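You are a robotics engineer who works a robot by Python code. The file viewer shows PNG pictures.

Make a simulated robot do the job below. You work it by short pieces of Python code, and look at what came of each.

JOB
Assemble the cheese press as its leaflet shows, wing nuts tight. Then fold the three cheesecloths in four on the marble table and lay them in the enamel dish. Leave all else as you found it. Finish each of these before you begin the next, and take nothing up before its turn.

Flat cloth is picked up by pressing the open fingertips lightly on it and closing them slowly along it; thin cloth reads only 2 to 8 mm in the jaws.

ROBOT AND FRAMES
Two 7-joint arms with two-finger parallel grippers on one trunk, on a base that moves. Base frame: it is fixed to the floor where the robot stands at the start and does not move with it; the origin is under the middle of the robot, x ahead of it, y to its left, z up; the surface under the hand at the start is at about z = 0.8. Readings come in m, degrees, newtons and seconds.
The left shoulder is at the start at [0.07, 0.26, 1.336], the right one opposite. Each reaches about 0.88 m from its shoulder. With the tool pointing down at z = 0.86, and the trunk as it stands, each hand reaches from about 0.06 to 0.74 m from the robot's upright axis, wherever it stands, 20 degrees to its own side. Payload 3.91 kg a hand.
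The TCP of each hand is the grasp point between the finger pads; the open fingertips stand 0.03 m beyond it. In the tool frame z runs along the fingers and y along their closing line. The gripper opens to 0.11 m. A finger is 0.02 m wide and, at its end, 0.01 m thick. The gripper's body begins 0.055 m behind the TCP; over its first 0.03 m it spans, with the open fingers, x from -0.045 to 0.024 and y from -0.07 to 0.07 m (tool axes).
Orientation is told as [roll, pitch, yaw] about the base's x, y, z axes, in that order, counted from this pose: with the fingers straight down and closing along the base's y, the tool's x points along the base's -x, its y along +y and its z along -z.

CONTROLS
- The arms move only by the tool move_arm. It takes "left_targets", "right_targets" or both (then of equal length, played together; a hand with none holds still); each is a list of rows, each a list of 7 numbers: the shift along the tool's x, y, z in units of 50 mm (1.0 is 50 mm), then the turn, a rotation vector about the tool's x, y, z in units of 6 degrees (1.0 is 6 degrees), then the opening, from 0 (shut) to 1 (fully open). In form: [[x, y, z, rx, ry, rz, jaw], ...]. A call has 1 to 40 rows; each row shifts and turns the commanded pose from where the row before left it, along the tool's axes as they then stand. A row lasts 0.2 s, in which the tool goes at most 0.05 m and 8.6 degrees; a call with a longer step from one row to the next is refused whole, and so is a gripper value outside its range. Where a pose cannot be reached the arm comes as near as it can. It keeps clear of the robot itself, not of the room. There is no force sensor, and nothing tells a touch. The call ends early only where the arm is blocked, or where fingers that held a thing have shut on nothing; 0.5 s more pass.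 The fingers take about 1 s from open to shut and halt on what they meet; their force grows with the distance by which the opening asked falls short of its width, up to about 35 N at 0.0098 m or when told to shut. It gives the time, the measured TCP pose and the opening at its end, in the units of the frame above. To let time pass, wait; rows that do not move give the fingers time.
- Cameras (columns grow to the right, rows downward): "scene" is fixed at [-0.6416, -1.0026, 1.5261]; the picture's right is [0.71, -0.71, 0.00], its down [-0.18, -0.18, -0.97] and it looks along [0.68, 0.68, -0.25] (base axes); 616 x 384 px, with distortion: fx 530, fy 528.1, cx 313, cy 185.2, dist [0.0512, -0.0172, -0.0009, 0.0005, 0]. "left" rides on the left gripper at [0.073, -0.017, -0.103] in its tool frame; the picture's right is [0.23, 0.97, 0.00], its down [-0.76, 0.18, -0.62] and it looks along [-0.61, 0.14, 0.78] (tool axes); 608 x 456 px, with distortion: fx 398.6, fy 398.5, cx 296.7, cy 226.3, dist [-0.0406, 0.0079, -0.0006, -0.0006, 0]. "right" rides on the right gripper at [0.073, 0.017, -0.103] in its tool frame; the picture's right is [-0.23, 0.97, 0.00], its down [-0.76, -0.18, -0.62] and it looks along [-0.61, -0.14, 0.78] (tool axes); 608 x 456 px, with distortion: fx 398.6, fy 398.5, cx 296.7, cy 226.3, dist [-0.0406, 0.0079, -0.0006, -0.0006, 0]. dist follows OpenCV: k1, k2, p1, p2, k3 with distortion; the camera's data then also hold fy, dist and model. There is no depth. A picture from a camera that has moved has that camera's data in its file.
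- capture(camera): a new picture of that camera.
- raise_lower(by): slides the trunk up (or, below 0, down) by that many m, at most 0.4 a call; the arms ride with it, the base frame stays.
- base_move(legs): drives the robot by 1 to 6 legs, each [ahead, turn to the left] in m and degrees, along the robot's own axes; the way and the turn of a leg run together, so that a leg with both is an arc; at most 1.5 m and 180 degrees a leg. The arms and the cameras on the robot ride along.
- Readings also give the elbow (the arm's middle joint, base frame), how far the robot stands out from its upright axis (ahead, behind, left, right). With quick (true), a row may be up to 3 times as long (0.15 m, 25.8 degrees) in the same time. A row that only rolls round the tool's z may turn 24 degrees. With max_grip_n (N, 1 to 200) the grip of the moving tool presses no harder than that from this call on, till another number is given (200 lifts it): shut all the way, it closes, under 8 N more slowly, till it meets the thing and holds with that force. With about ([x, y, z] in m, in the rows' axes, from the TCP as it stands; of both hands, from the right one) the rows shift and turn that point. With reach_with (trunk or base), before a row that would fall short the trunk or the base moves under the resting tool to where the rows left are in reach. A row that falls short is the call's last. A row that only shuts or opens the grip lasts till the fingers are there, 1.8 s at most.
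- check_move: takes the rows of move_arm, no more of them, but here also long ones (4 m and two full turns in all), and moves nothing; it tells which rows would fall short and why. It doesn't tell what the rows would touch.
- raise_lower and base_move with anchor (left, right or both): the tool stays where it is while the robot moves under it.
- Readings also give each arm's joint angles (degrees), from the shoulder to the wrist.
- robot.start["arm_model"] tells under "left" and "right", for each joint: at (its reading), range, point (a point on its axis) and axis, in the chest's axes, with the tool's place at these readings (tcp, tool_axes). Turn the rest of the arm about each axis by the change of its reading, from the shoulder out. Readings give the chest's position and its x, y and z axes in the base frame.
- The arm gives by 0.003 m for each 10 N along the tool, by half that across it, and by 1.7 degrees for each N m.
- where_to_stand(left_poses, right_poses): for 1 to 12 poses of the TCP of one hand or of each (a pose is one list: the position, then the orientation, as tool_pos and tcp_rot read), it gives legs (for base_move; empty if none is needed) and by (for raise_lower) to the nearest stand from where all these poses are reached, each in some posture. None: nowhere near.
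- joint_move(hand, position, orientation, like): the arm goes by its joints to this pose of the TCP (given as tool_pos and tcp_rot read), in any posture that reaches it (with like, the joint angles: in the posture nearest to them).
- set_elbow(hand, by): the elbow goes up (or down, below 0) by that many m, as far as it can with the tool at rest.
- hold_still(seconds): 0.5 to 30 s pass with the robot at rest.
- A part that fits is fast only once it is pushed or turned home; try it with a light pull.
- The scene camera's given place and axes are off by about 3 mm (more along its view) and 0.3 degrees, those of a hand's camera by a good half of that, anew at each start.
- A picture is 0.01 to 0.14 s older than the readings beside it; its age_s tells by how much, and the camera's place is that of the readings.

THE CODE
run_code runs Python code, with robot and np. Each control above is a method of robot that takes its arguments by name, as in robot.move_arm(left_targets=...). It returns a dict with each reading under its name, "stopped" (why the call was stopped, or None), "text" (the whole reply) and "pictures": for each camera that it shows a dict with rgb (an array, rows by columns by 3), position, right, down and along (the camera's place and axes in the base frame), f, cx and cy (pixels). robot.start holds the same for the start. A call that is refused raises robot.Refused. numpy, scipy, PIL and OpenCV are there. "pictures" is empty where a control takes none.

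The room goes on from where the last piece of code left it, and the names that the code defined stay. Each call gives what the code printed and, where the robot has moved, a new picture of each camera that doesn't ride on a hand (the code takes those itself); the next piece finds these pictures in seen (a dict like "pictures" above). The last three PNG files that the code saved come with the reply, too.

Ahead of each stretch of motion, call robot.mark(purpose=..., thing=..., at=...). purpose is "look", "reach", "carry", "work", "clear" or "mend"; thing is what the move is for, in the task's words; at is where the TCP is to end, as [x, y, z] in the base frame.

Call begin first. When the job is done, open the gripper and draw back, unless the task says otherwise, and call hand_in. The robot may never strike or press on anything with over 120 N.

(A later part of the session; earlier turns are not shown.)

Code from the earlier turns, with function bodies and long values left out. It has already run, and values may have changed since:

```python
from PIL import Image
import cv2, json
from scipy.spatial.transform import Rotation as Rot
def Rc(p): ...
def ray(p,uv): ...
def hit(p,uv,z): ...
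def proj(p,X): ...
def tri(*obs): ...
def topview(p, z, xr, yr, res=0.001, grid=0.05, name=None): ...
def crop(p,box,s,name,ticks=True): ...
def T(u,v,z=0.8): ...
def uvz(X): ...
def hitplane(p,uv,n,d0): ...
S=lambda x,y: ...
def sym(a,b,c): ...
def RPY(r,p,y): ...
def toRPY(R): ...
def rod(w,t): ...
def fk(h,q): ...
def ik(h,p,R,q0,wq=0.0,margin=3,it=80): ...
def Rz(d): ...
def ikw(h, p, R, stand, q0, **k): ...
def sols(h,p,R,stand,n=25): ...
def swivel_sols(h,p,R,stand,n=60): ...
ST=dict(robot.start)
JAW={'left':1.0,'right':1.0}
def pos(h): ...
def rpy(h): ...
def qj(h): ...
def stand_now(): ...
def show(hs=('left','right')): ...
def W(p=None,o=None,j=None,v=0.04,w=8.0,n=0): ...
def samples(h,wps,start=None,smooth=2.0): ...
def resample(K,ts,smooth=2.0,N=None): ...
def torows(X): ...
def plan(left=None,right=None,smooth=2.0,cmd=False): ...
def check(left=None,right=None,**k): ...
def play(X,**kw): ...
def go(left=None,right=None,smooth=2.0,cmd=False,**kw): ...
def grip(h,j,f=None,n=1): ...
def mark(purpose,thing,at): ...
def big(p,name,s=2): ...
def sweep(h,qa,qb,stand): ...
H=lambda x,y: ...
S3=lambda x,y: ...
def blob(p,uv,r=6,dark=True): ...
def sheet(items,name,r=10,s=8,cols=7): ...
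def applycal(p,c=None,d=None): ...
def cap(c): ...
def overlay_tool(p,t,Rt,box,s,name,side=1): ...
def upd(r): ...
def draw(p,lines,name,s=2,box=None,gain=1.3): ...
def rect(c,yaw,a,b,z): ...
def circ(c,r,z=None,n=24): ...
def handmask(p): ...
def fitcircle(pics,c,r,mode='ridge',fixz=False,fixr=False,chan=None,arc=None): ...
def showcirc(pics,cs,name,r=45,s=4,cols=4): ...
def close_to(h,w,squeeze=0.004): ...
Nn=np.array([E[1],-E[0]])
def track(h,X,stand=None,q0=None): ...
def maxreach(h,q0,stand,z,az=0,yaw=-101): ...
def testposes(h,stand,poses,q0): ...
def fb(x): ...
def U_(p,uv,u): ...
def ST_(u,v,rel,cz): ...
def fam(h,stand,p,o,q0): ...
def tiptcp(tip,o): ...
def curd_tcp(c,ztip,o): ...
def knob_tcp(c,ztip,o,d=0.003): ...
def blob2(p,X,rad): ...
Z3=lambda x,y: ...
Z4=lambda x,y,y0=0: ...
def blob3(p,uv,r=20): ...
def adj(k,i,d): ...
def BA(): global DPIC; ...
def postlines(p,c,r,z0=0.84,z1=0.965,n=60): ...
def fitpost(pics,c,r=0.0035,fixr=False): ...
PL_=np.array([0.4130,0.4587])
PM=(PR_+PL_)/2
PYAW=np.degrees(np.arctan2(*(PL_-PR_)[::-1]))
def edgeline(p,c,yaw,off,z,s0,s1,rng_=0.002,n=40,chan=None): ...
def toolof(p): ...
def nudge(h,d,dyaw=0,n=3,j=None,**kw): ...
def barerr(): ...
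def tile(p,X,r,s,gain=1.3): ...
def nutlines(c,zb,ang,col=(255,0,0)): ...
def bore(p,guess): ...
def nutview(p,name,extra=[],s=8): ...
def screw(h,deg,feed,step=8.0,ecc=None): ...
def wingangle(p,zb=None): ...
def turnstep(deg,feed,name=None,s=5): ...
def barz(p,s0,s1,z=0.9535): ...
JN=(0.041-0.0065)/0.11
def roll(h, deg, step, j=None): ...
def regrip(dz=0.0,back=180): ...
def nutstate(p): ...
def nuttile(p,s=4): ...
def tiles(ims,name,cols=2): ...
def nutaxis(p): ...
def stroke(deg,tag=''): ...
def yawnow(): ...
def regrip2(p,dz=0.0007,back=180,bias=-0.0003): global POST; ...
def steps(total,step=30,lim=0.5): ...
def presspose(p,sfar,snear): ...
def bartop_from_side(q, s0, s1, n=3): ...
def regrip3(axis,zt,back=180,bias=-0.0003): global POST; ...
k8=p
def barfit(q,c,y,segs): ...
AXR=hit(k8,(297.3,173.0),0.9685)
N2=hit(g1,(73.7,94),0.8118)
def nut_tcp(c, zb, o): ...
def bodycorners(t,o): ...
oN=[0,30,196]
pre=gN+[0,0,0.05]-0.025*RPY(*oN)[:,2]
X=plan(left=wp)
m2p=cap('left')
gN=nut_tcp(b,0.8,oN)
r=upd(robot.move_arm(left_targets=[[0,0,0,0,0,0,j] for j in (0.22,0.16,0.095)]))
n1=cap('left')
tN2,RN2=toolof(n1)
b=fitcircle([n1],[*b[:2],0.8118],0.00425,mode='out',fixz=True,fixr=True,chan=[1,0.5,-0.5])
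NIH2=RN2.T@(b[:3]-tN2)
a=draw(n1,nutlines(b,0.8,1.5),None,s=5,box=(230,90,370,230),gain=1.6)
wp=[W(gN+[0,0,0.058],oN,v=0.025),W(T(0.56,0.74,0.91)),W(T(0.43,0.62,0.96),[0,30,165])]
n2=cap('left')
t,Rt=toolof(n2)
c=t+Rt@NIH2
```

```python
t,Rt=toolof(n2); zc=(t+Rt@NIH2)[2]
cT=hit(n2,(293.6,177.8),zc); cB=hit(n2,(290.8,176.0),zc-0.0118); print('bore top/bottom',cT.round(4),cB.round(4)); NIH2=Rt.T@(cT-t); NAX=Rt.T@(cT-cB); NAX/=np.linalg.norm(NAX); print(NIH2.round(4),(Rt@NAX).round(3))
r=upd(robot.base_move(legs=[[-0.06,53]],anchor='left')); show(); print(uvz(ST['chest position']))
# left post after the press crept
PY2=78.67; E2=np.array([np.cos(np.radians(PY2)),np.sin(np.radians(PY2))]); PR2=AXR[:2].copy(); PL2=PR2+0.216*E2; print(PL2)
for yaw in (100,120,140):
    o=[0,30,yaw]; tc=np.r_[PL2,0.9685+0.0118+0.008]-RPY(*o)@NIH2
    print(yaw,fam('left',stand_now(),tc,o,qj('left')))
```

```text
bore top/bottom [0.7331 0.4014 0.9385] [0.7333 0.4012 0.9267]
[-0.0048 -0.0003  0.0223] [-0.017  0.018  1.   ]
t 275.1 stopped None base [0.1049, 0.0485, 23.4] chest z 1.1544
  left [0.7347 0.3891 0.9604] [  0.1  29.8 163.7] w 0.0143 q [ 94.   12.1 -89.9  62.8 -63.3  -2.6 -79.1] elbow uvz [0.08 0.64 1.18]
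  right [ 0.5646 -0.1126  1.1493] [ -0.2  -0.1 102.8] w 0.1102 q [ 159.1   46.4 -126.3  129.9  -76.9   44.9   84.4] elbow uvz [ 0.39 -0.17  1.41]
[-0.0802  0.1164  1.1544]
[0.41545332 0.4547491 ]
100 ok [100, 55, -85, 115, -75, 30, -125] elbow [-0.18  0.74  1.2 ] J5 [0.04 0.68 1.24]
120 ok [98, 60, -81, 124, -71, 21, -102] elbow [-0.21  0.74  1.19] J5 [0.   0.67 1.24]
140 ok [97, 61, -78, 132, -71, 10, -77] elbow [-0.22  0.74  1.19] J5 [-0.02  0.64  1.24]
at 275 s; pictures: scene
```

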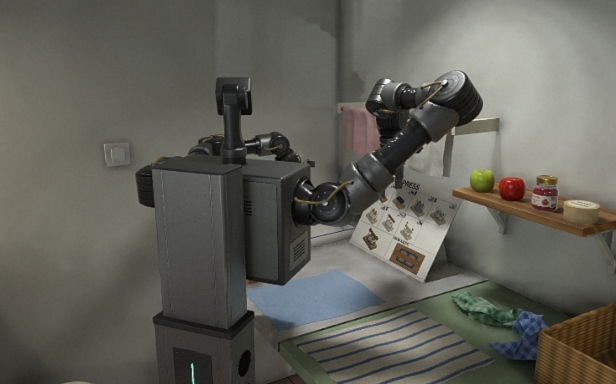

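```python
Rw=RPY(0,30,130); ax=Rw@NAX; cr=np.cross(ax,[0,0,1]); Rw=Rot.from_rotvec(cr*0.8).as_matrix()@Rw; oL=toRPY(Rw); print(oL)
def tcp_for(c,zb): return np.r_[c,zb+0.0118]-Rw@NIH2
mark('carry','second wing nut',tcp_for(PL2,0.957))
wp=[W(tcp_for(PL2+0.10*Nn,1.0),oL),W(tcp_for(PL2,0.995),v=0.03),W(tcp_for(PL2,0.977),v=0.01)]
if check(left=wp+[W(tcp_for(PL2,0.955))]): go(left=wp)
show(['left']); n3=cap('left'); t,Rt=toolof(n3); c=t+Rt@NIH2
_=draw(n3,[(circ(c,0.00425),(255,0,0)),(circ([*PL2,0.9685],0.003),(0,255,255)),(rect((PL2+PR2)/2,PY2,0.2486,0.03187,0.954),(0,255,0))],'l.png',s=7,box=(220,100,380,230),gain=1.3); big(n3,'r.png')
```

```text
[ -0.57132887  29.07375545 129.71833324]
14 rows: every row is in reach
t 278.2 stopped None base [0.1049, 0.0485, 23.4] chest z 1.1545
  left [0.4108 0.4599 1.0102] [ -0.6  29.3 129.6] w 0.0143 q [100.6  60.7 -83.5 128.1 -69.1  14.9 -89.4] elbow uvz [-0.22  0.74  1.2 ]
at 278 s; pictures: scene, l.png, r.png
```

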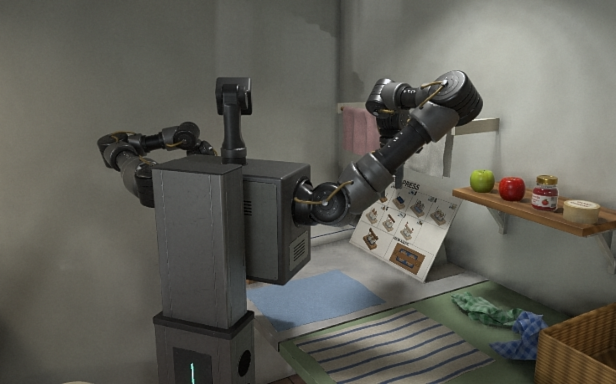

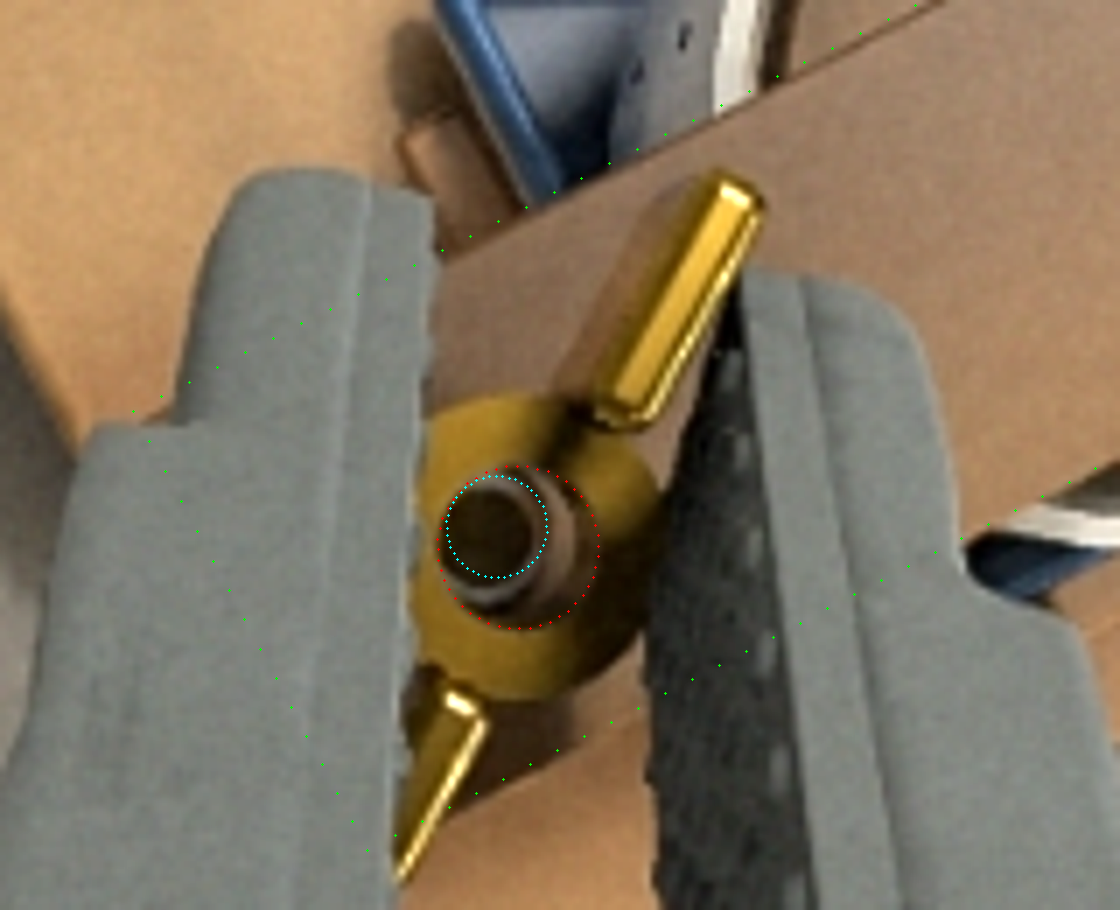

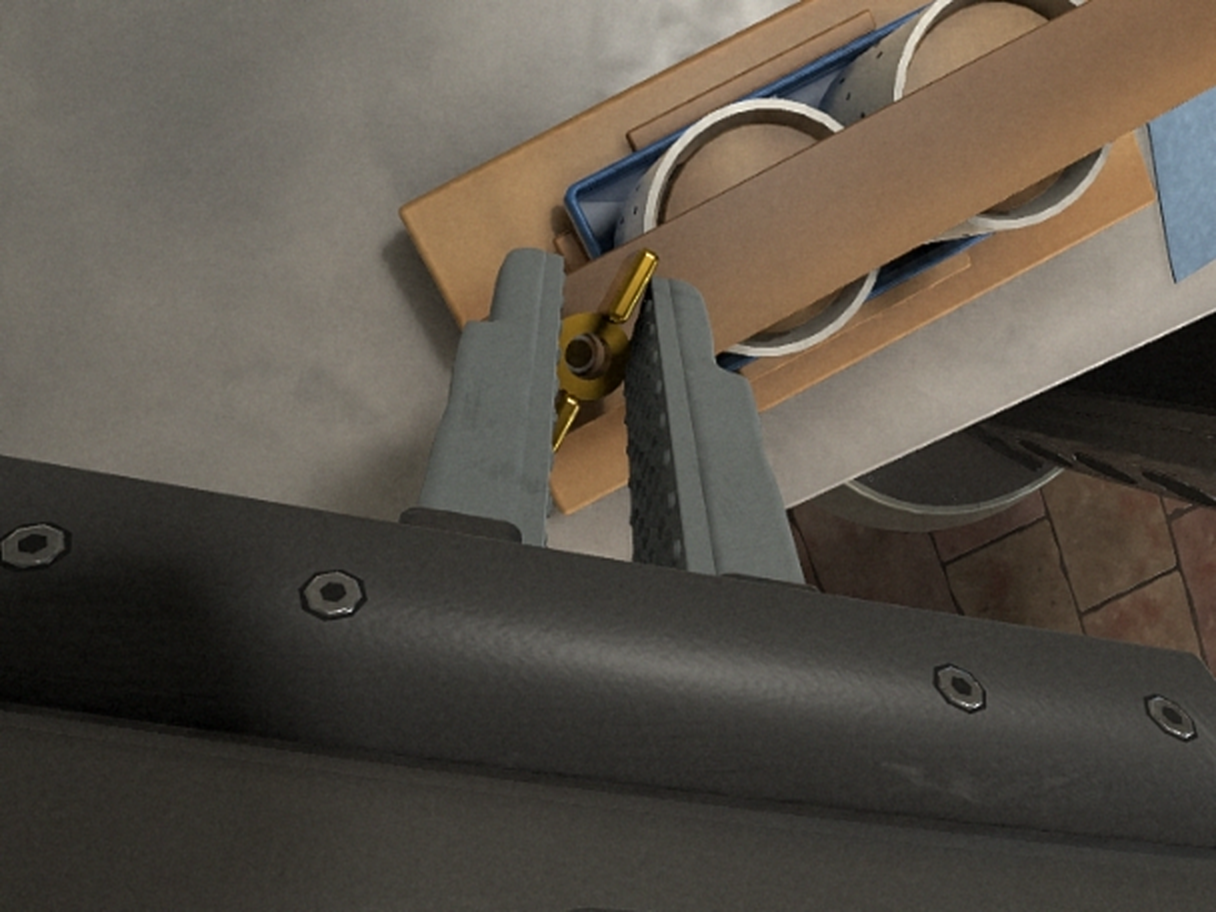

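```python
PL2=hit(n3,(289.1,176.3),0.9685)[:2]; t,Rt=toolof(n3); cb=t+Rt@(NIH2-0.0118*NAX); e=PL2-cb[:2]; print(PL2.round(4),(e*1000).round(2),cb[2].round(4))
nudge('left',[e[0],e[1],0.9705-cb[2]],0,n=2); n4=cap('left'); t,Rt=toolof(n4); cb=t+Rt@(NIH2-0.0118*NAX); e=PL2-cb[:2]; print((e*1000).round(2),cb[2].round(4))
a=draw(n4,[(circ(t+Rt@NIH2,0.00425),(255,0,0)),(circ([*PL2,0.9685],0.003),(0,255,255))],None,s=8,box=(260,140,335,215),gain=1.5)
if np.linalg.norm(e)<0.001:
    nudge('left',[e[0]*0.7,e[1]*0.7,0.9565-cb[2]],0,n=5)
n5=cap('left'); t,Rt=toolof(n5); cb=t+Rt@(NIH2-0.0118*NAX); print(((PL2-cb[:2])*1000).round(2),cb[2].round(4),ST['left_width'],ST['stopped'])
Image.fromarray(np.hstack([a,draw(n5,[(circ(t+Rt@NIH2,0.00425),(255,0,0)),(circ([*PL2,0.9685],0.003),(0,255,255))],None,s=8,box=(260,140,335,215),gain=1.5)])).save('l.png')
```

```text
[0.4154 0.4556] [-0.41  0.29] 0.9766
[-0.15 -1.11] 0.9709
[-0.15 -1.11] 0.9709 0.0143 None
at 279 s; pictures: scene, l.png
```

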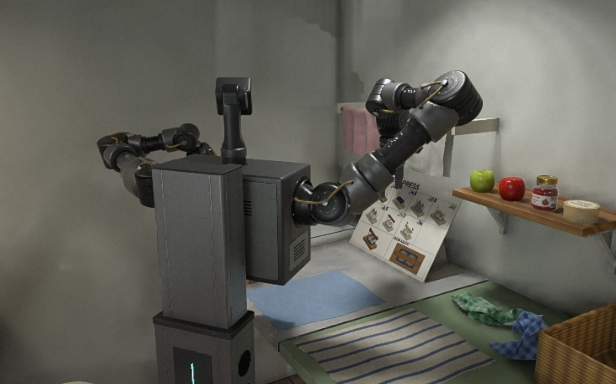

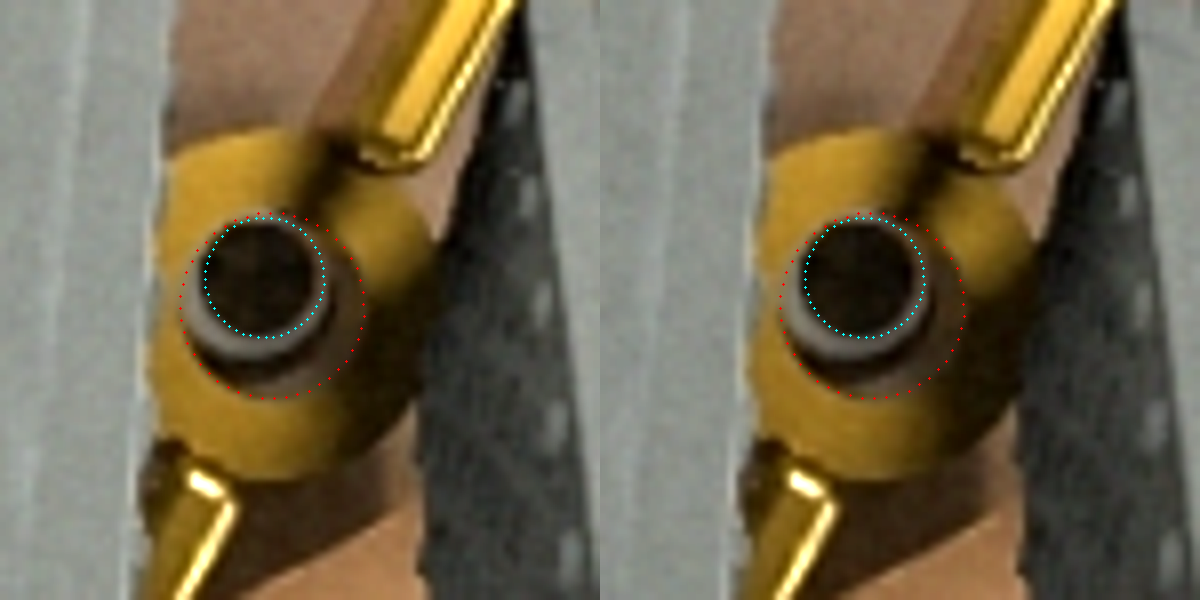

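```python
p0=pos('left'); o0=rpy('left'); e=np.array([-0.0001,-0.0008]); j=JAW['left']
X=np.array([np.r_[p0,o0,j]]+[np.r_[p0+[e[0],e[1],-d],o0,j] for d in (0.001,0.003,0.006,0.010,0.013,0.0144)])
play({'left':X})
n5=cap('left'); t,Rt=toolof(n5); cb=t+Rt@(NIH2-0.0118*NAX); print(((PL2-cb[:2])*1000).round(2),cb[2].round(4),ST['left_width'],ST['stopped'])
_=draw(n5,[(circ(t+Rt@NIH2,0.00425),(255,0,0)),(circ([*PL2,0.9685],0.003),(0,255,255))],'l.png',s=8,box=(240,115,360,230),gain=1.5)
```

```text
[-0.29 -0.13] 0.9572 0.0143 None
at 280 s; pictures: scene, l.png
```

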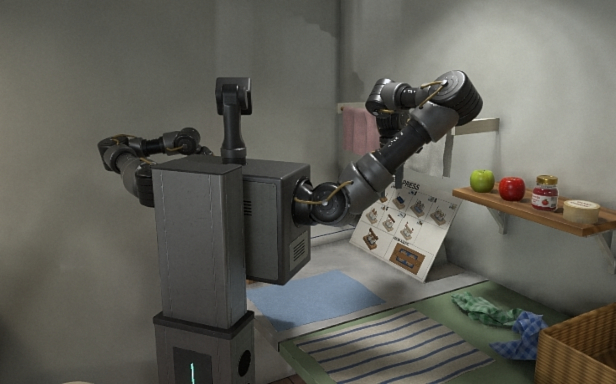

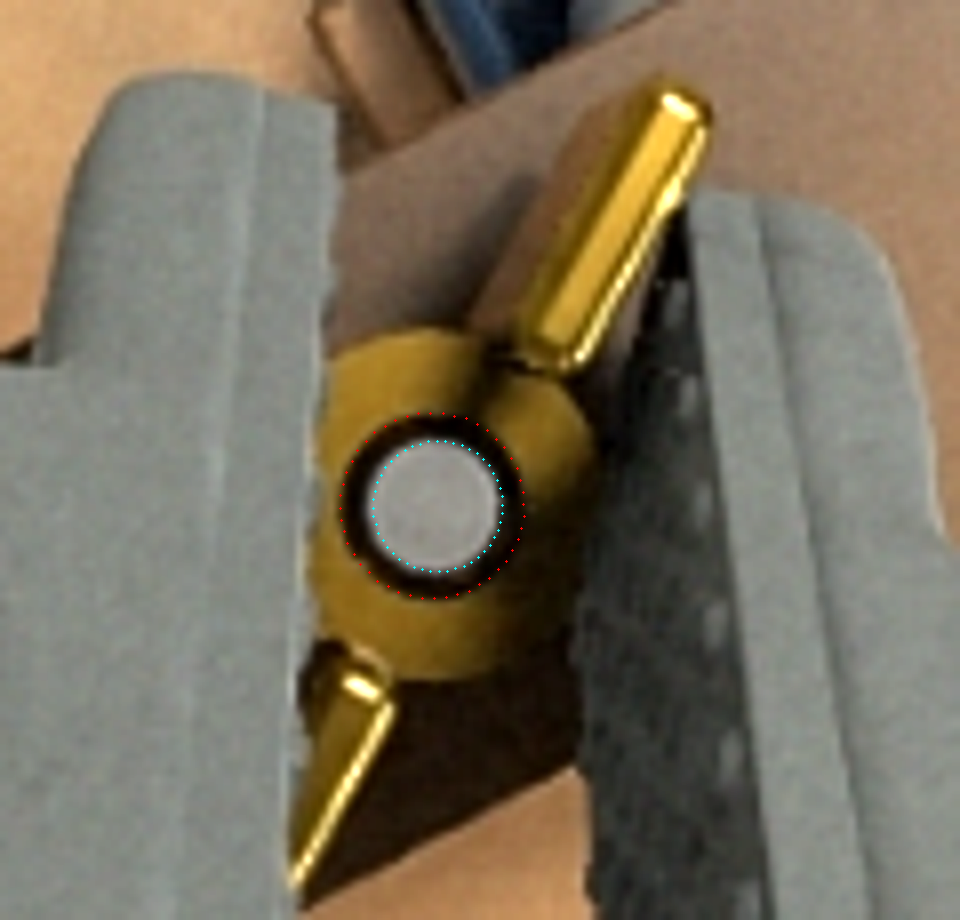

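```python
Z8=lambda x,y:(240+(x+.5)/8-.5,115+(y+.5)/8-.5)
A=hit(n5,Z8(684,108),0.9572+0.0204); B=hit(n5,Z8(552,350),0.9572+0.0204); C=hit(n5,Z8(368,688),0.9572+0.0204)
wd=np.degrees(np.arctan2(*(A-C)[1::-1]))%180; print(wd,np.degrees(np.arctan2(*(A-B)[1::-1]))%180)
PL2=hit(n5,Z8(435,506),0.9685)[:2]; print(PL2.round(4))
ys=wd+270
mark('work','second wing nut',[*PL2,0.990])
grip('left',0.55)
wp=[W([*PL2,0.994],[0,0,215]),W([*PL2,0.9903],[0,0,ys])]
X=plan(left=wp); print([a[0].round(0) for a in track('left',X['left'][::4])][-1])
if check(left=wp): go(left=wp)
show(['left']); n6=cap('left'); POST=PL2
_=draw(n6,nutlines(PL2,0.956,wd)+[(circ([*PL2,0.9685],0.003),(0,255,255))],'l.png',s=7,box=(220,105,380,220),gain=1.4)
print(toolof(n6)[0].round(4))
```

```text
112.70596939699644 112.68744144830899
[0.4155 0.4557]
[ 113.   38. -101.  123.  -83.   17.  157.]
35 rows: every row is in reach
t 289.1 stopped None base [0.1049, 0.0485, 23.4] chest z 1.1553
  left [0.4157 0.4561 0.991 ] [ 0.2  0.1 22.7] w 0.0605 q [ 113.4   38.3 -101.9  122.4  -82.8   16.9  172.4] elbow uvz [-0.09  0.71  1.27]
[0.4162 0.4564 0.9911]
at 289 s; pictures: scene, l.png
```

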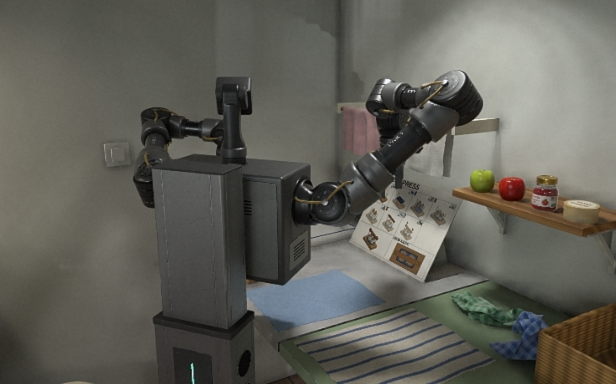

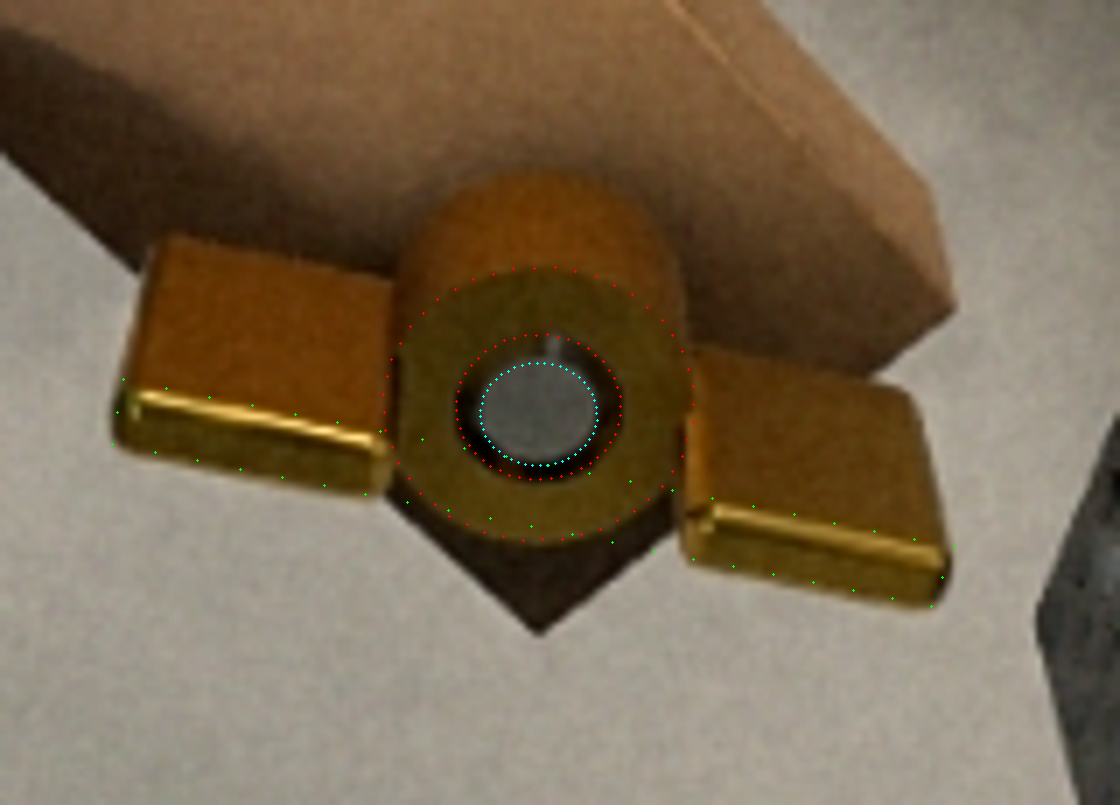

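```python
t,Rt=toolof(n6); d=np.r_[PL2-t[:2],0.9902-t[2]]-Rt@np.array([-0.0003,0,0]); dl=Rt.T@d/0.05
upd(robot.move_arm(left_targets=[[*map(float,dl),0,0,0,0.45],[0,0,0,0,0,0,0.39],[0,0,0,0,0,0,JN]])); JAW['left']=JN
y0,t0,p=yawnow(); ims=[nuttile(p,3)]; print(t0.round(4),ST['left_width'])
TURN=[0]
screw('left',320,0.002,ecc=np.zeros(3)); TURN[0]=320
y,t,p=yawnow(); ims.append(nuttile(p,3)); print('lag',round((y-y0+320+180)%360-180,2),'dz',round((t[2]-t0[2])*1000,2),'tcp-post',((t[:2]-POST)*1000).round(1),qj('left'))
tiles(ims,'l.png'); big(p,'r.png'); o1=p
```

```text
[0.4168 0.4564 0.9906] 0.0411
lag 0.12 dz -1.14 tcp-post [0.8 1.4] [ 127.6   33.5 -124.7  123.2  -63.4   19.5 -146.1]
at 299 s; pictures: scene, l.png, r.png
```

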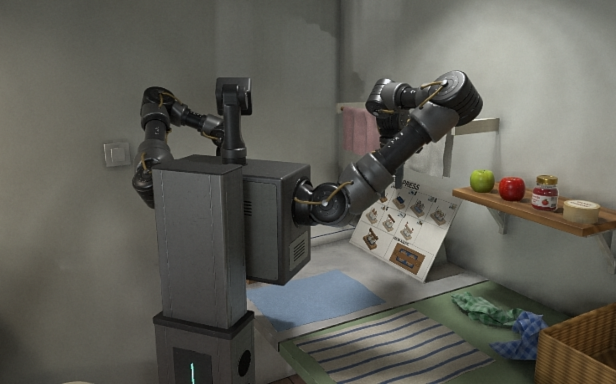

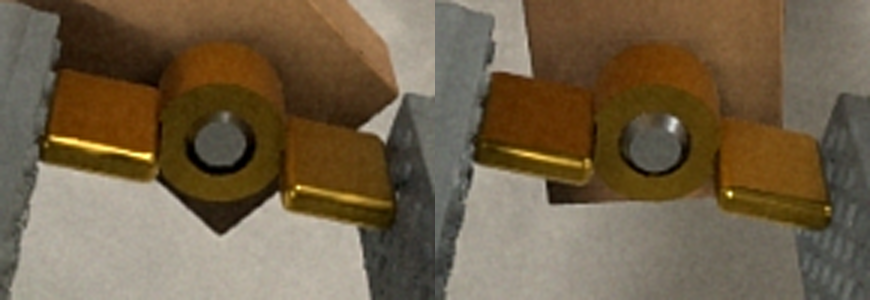

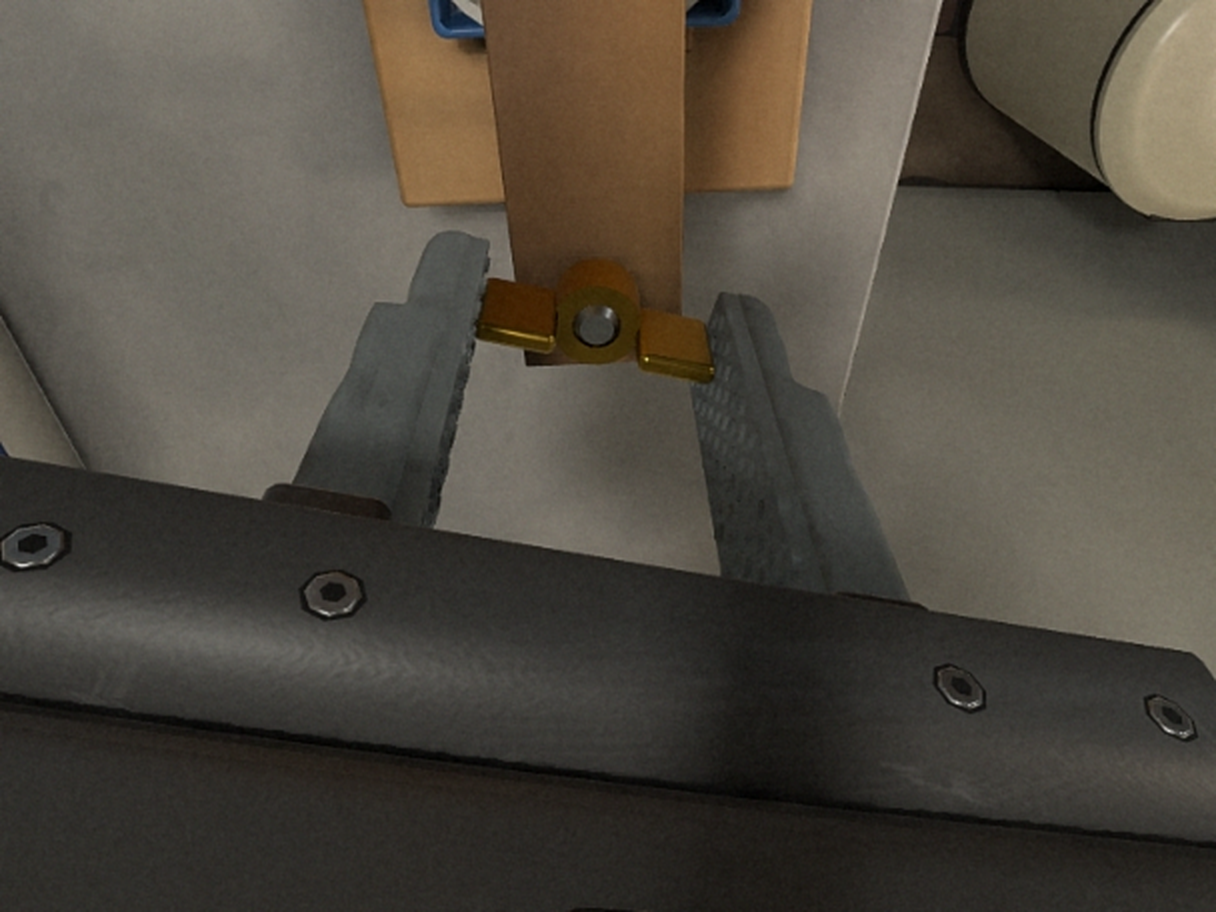

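```python
def postaxis(p,zhub):
    t,Rt=toolof(p); zm=(zhub+0.9685)/2; uv=proj(p,[t[0],t[1],zm])[0]
    im=cv2.resize(p['rgb'],None,fx=3,fy=3,interpolation=cv2.INTER_CUBIC).astype(float)
    for _ in range(3):
        cx,cy=(uv+.5)*3-.5; Y,X=np.mgrid[int(cy)-55:int(cy)+56,int(cx)-55:int(cx)+56]; w=im[Y,X]
        m=((w[...,0]-w[...,2])/(w[...,0]+8)<0.42)&((X-cx)**2+(Y-cy)**2<(48+3*1400*(0.9685-zhub)/2)**2)
        uv=(np.array([X[m].mean(),Y[m].mean()])+.5)/3-.5
    return hit(p,uv,zm)
def hubz(): return 0.956-TURN[0]/360*0.00135+0.0118
print((postaxis(o1,hubz())[:2]-toolof(o1)[0][:2])*1000, postaxis(k8,0.9625).round(4),AXR.round(4))
ims=[]
for k in range(4):
    regrip3(postaxis(p,hubz()),hubz()+0.0222-0.0003); y0,t0,q=yawnow()
    roll('left',180,15); TURN[0]+=180; y,t,p=yawnow(); ims.append(nuttile(p,3)); lag=(y-y0+180+180)%360-180
    print(TURN[0],'lag',round(lag,2),'dz',round((t[2]-t0[2])*1000,2),'z',t[2].round(4),'w',ST['left_width'],'axis-tcp',((postaxis(p,hubz())[:2]-t[:2])*1000).round(1))
    if lag>0.6 or abs(ST['left_width']-0.0411)>0.0008: break
tiles(ims,'l.png'); big(p,'r.png')
```

```text
[-0.78668817 -1.9617652 ] [0.3729 0.2429 0.9655] [0.373  0.243  0.9685]
centre by [-0.3 -1.4 -2.4]
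500 lag -0.05 dz -0.58 z 0.9877 w 0.0411 axis-tcp [-0.5 -1.5]
centre by [ 0.3 -0.2  0.1]
680 lag -0.04 dz -0.66 z 0.9872 w 0.0411 axis-tcp [-0.4 -1.5]
centre by [ 0.4  0.5 -0.8]
860 lag -0.22 dz -0.69 z 0.9869 w 0.0411 axis-tcp [-0.1 -0.6]
centre by [-0.9 -0.3 -1.6]
1040 lag -0.13 dz -0.75 z 0.9852 w 0.0411 axis-tcp [-0.2 -1.2]
at 327 s; pictures: scene, l.png, r.png
```

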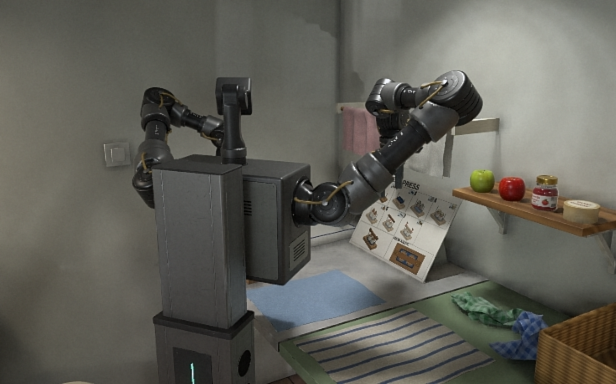

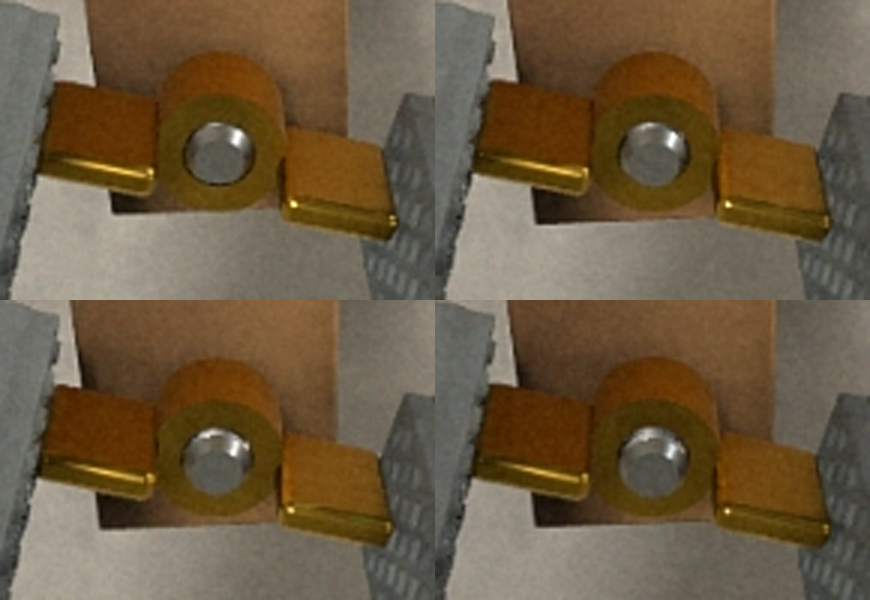

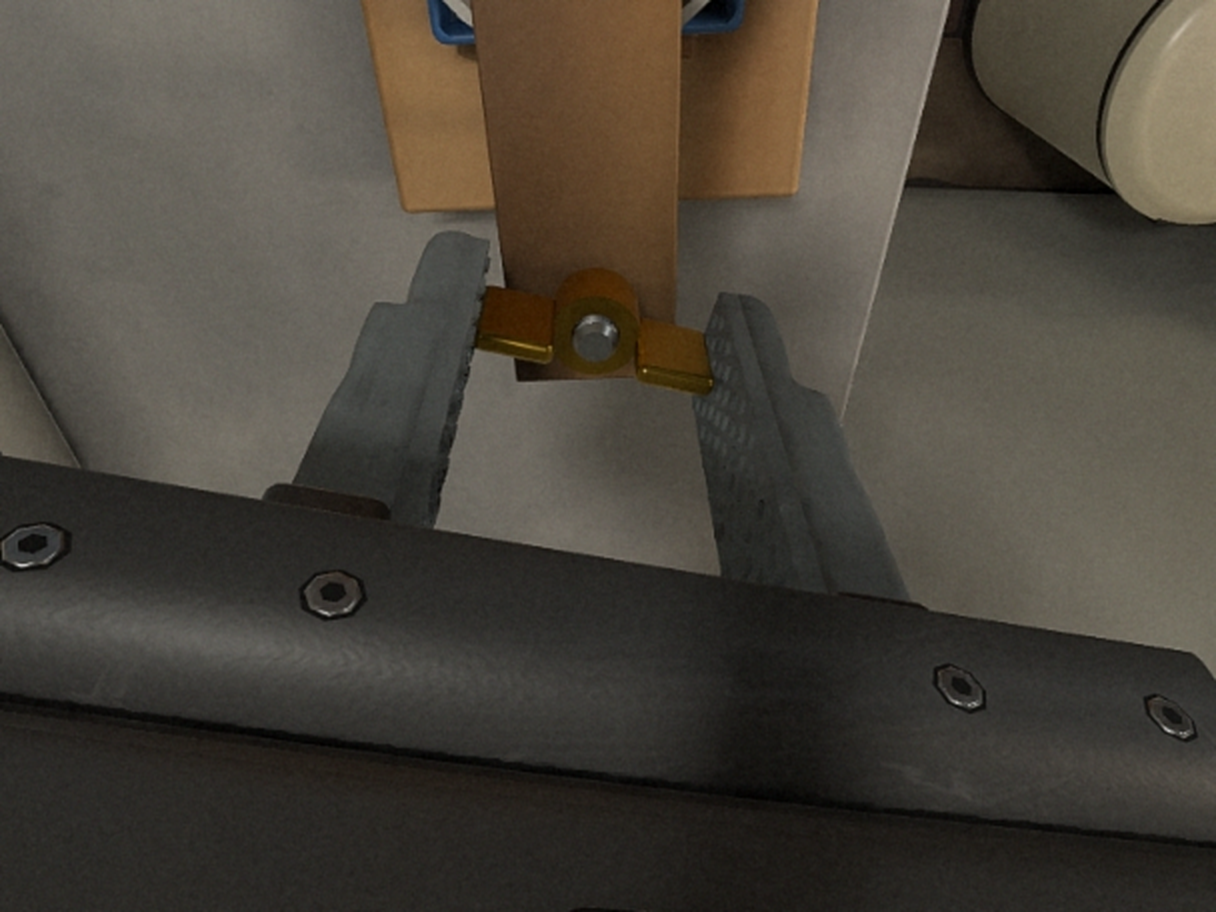

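```python
allims=[]
for k in range(3):
    regrip3(postaxis(p,hubz()),hubz()+0.0222-0.0003); hitit,ims,p=steps(180,60,lim=0.55); allims.append(ims[-1])
    if hitit: break
tiles(allims,'l.png',3); big(p,'r.png')
```

```text
centre by [ 0.5 -0.5  0.1]
  turn 1100 lag -0.06 dz -0.20 w 0.0411 J7 -25.7 tcp-post [-0.6  0.7]
  turn 1160 lag 0.02 dz -0.16 w 0.0411 J7 -85.6 tcp-post [0.2 1.4]
  turn 1220 lag -0.05 dz -0.53 w 0.0411 J7 -145.4 tcp-post [0.7 1.5]
centre by [-0.2  0.5 -0.6]
  turn 1280 lag -0.15 dz -0.12 w 0.0411 J7 -25.8 tcp-post [-0.4  0.5]
  turn 1340 lag -0.24 dz -0.35 w 0.0411 J7 -85.7 tcp-post [-0.1  1.2]
  turn 1400 lag -0.28 dz -0.64 w 0.0411 J7 -145.8 tcp-post [0.4 1.3]
centre by [ 0.2 -0.1 -0.8]
  turn 1460 lag 0.18 dz -0.20 w 0.0411 J7 -25.7 tcp-post [-0.   0.5]
  turn 1520 lag 0.25 dz 0.17 w 0.0405 J7 -85.6 tcp-post [ 0.5 -0.2]
!! t: 353.4
left_tool_pos: [0.416, 0.4553, 0.9843]
left_tcp_rot: [0.3, 0.3, 87.1]
left_width: 0.035
left_joint angles: [126.5, 33.6, -124.3, 123.1, -63.5, 18.8, -121.6]
left_elbow: [0.241, 0.597, 1.336]
right_tool_pos: [0.5647, -0.1122, 1.1492]
right_tcp_rot: [-0.2, -0.1, 102.9]
right_width: 0.1102
right_joint angles: [159.1, 46.4, -126.3, 130.0, -76.9, 44.9, 84.4]
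right_elbow: [0.479, -0.352, 1.409]
left joints allow a turn about the tool's z of: [50.0, -290.0]
trunk travel left (down, up): [-0.665, 0.275]
robot x, y, heading: [0.1049, 0.0485, 23.4]
stands out: [0.51, 0.28, 0.53, 0.6]
chest position: [0.1028, 0.0485, 1.1544]
chest axes: [[0.9176, 0.3974, -0.0003], [-0.3974, 0.9176, -0.0002], [0.0002, 0.0003, 1.0]]
stopped in row 4 (left hand): the held thing left the tool; the commanded pose is now the measured one
  turn 1580 lag 24.48 dz 0.18 w 0.035 J7 -121.6 tcp-post [0.9 0.4]
  resistance
at 353 s; pictures: scene, l.png, r.png
```

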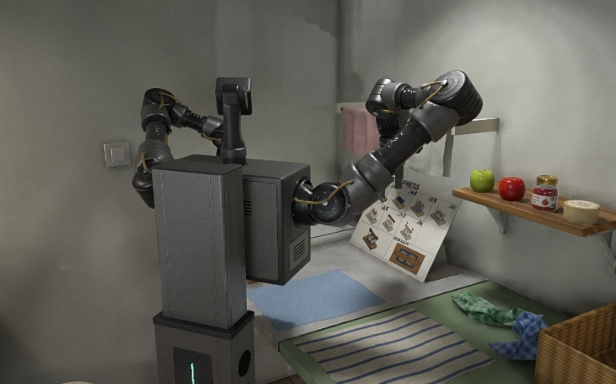

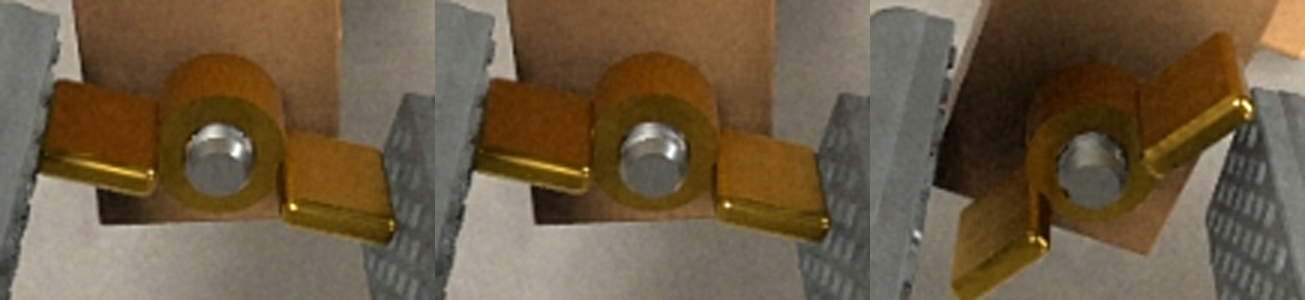

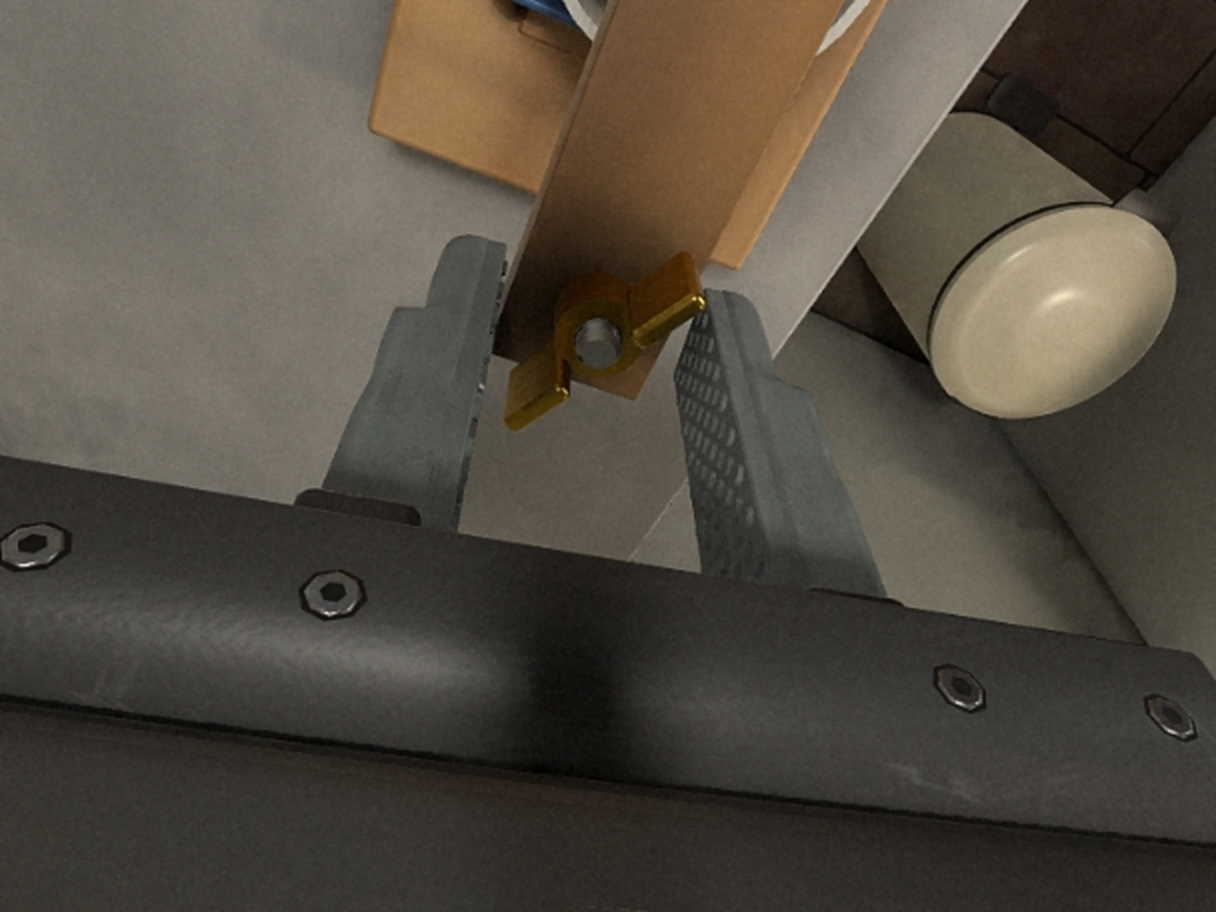

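```python
import inspect
print(JN,POST,TURN,JAW,PR2,PL2,PM,PYAW)
show('both') if False else None
p=cap('left'); big(p,'l.png')
s=cap('scene'); big(s,'s.png')
```

```text
0.31363636363636366 [0.4155886  0.45508465] [1580] {'left': 0.31363636363636366, 'right': 1.0} [0.37301806 0.24295853] [0.41547917 0.45567029] [0.3924 0.3525] 79.02245410616936
at 353 s; pictures: l.png, s.png
```

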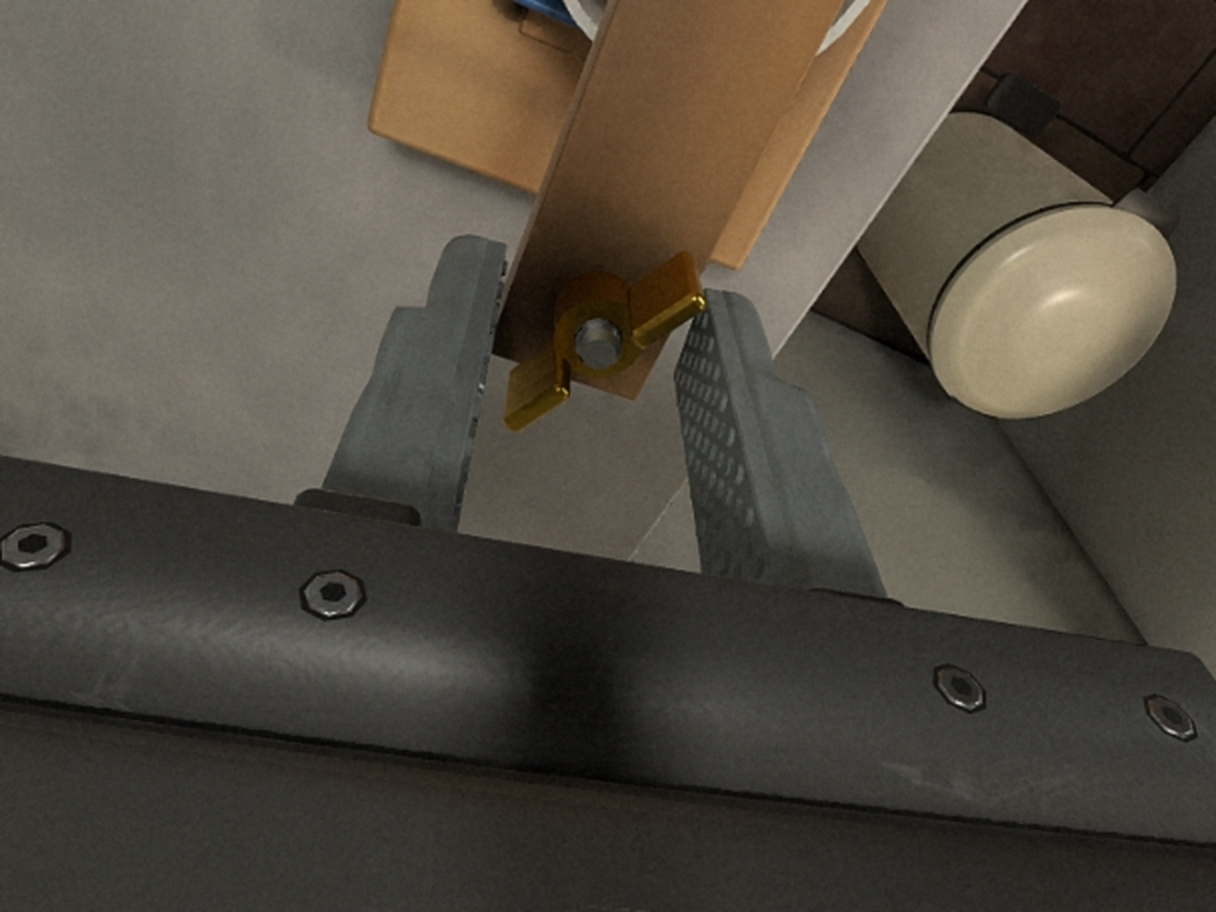

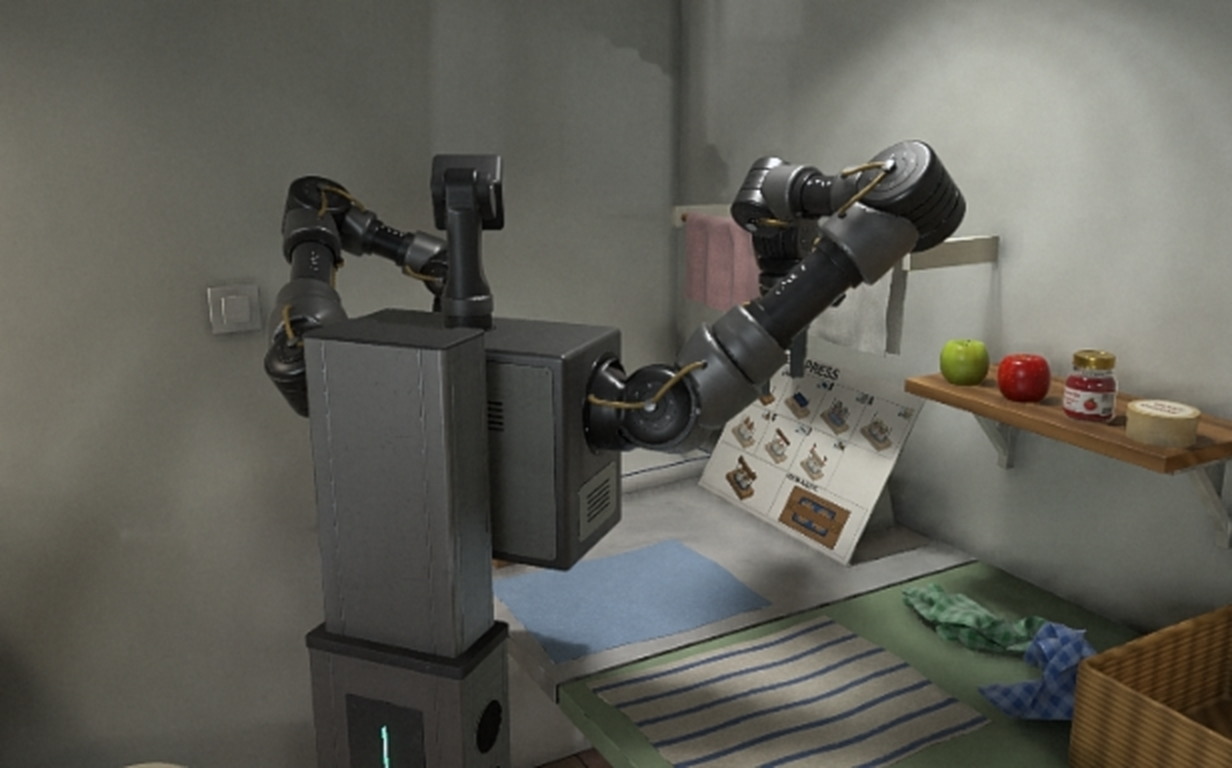

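```python
p0=pos('left'); o0=rpy('left')
mark('reach','right wing nut',[PR2[0],PR2[1],0.984])
wp=[W(p0,o0,0.53,n=2),W([p0[0],p0[1]-0.004,1.025],[0,0,92],0.53,v=0.025),W([0.395,0.35,1.04],[0,0,140],0.53),W([PR2[0],PR2[1],1.022],[0,0,190],0.53)]
if check(left=wp):
    go(left=wp); show(('left',))
p=cap('left'); big(p,'l.png')
```

```text
18 rows: every row is in reach
t 357.5 stopped None base [0.1049, 0.0485, 23.4] chest z 1.1542
  left [0.3727 0.2421 1.0223] [   0.1    0.2 -170.2] w 0.0581 q [ 130.8    8.5 -104.3  136.3  -55.    22.    26. ] elbow uvz [0.03 0.57 1.4 ]
at 358 s; pictures: scene, l.png
```

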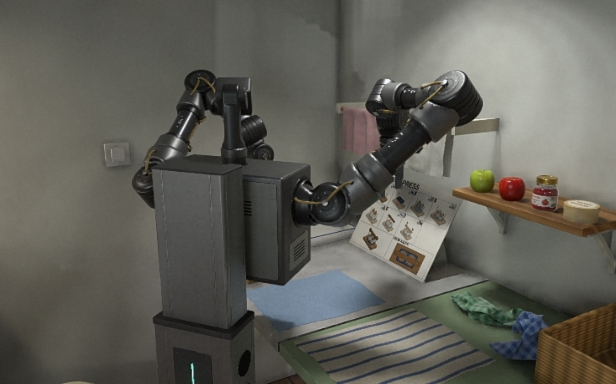

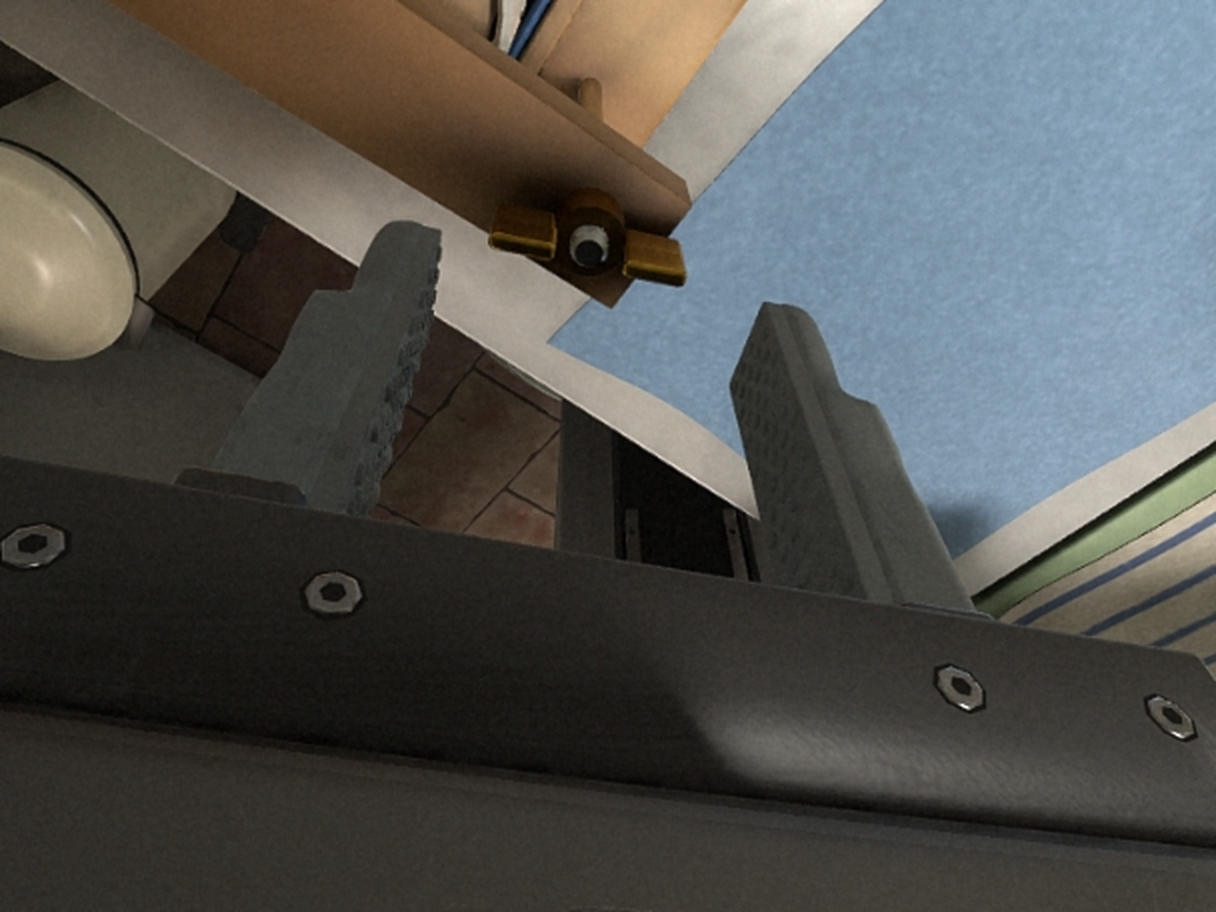

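```python
zt=0.950+0.0204
a=hit(p,H(491,240),zt); b=hit(p,H(685,280),zt); c=hit(p,H(589,251),0.9685)
print(a,b,c,(a+b)/2,np.linalg.norm(a-b),np.degrees(np.arctan2(*(a-b)[1::-1])))
draw(p,nutlines(c,0.950,np.degrees(np.arctan2(*(a-b)[1::-1]))),'l.png',s=6,box=(225,70,370,170),gain=1.6)
```

```text
[0.36951738 0.26371828 0.9704    ] [0.37708316 0.22296783 0.9704    ] [0.37435172 0.24393448 0.9685    ] [0.37330027 0.24334305 0.9704    ] 0.041446839899664106 100.51784603699171
at 358 s; pictures: l.png
```

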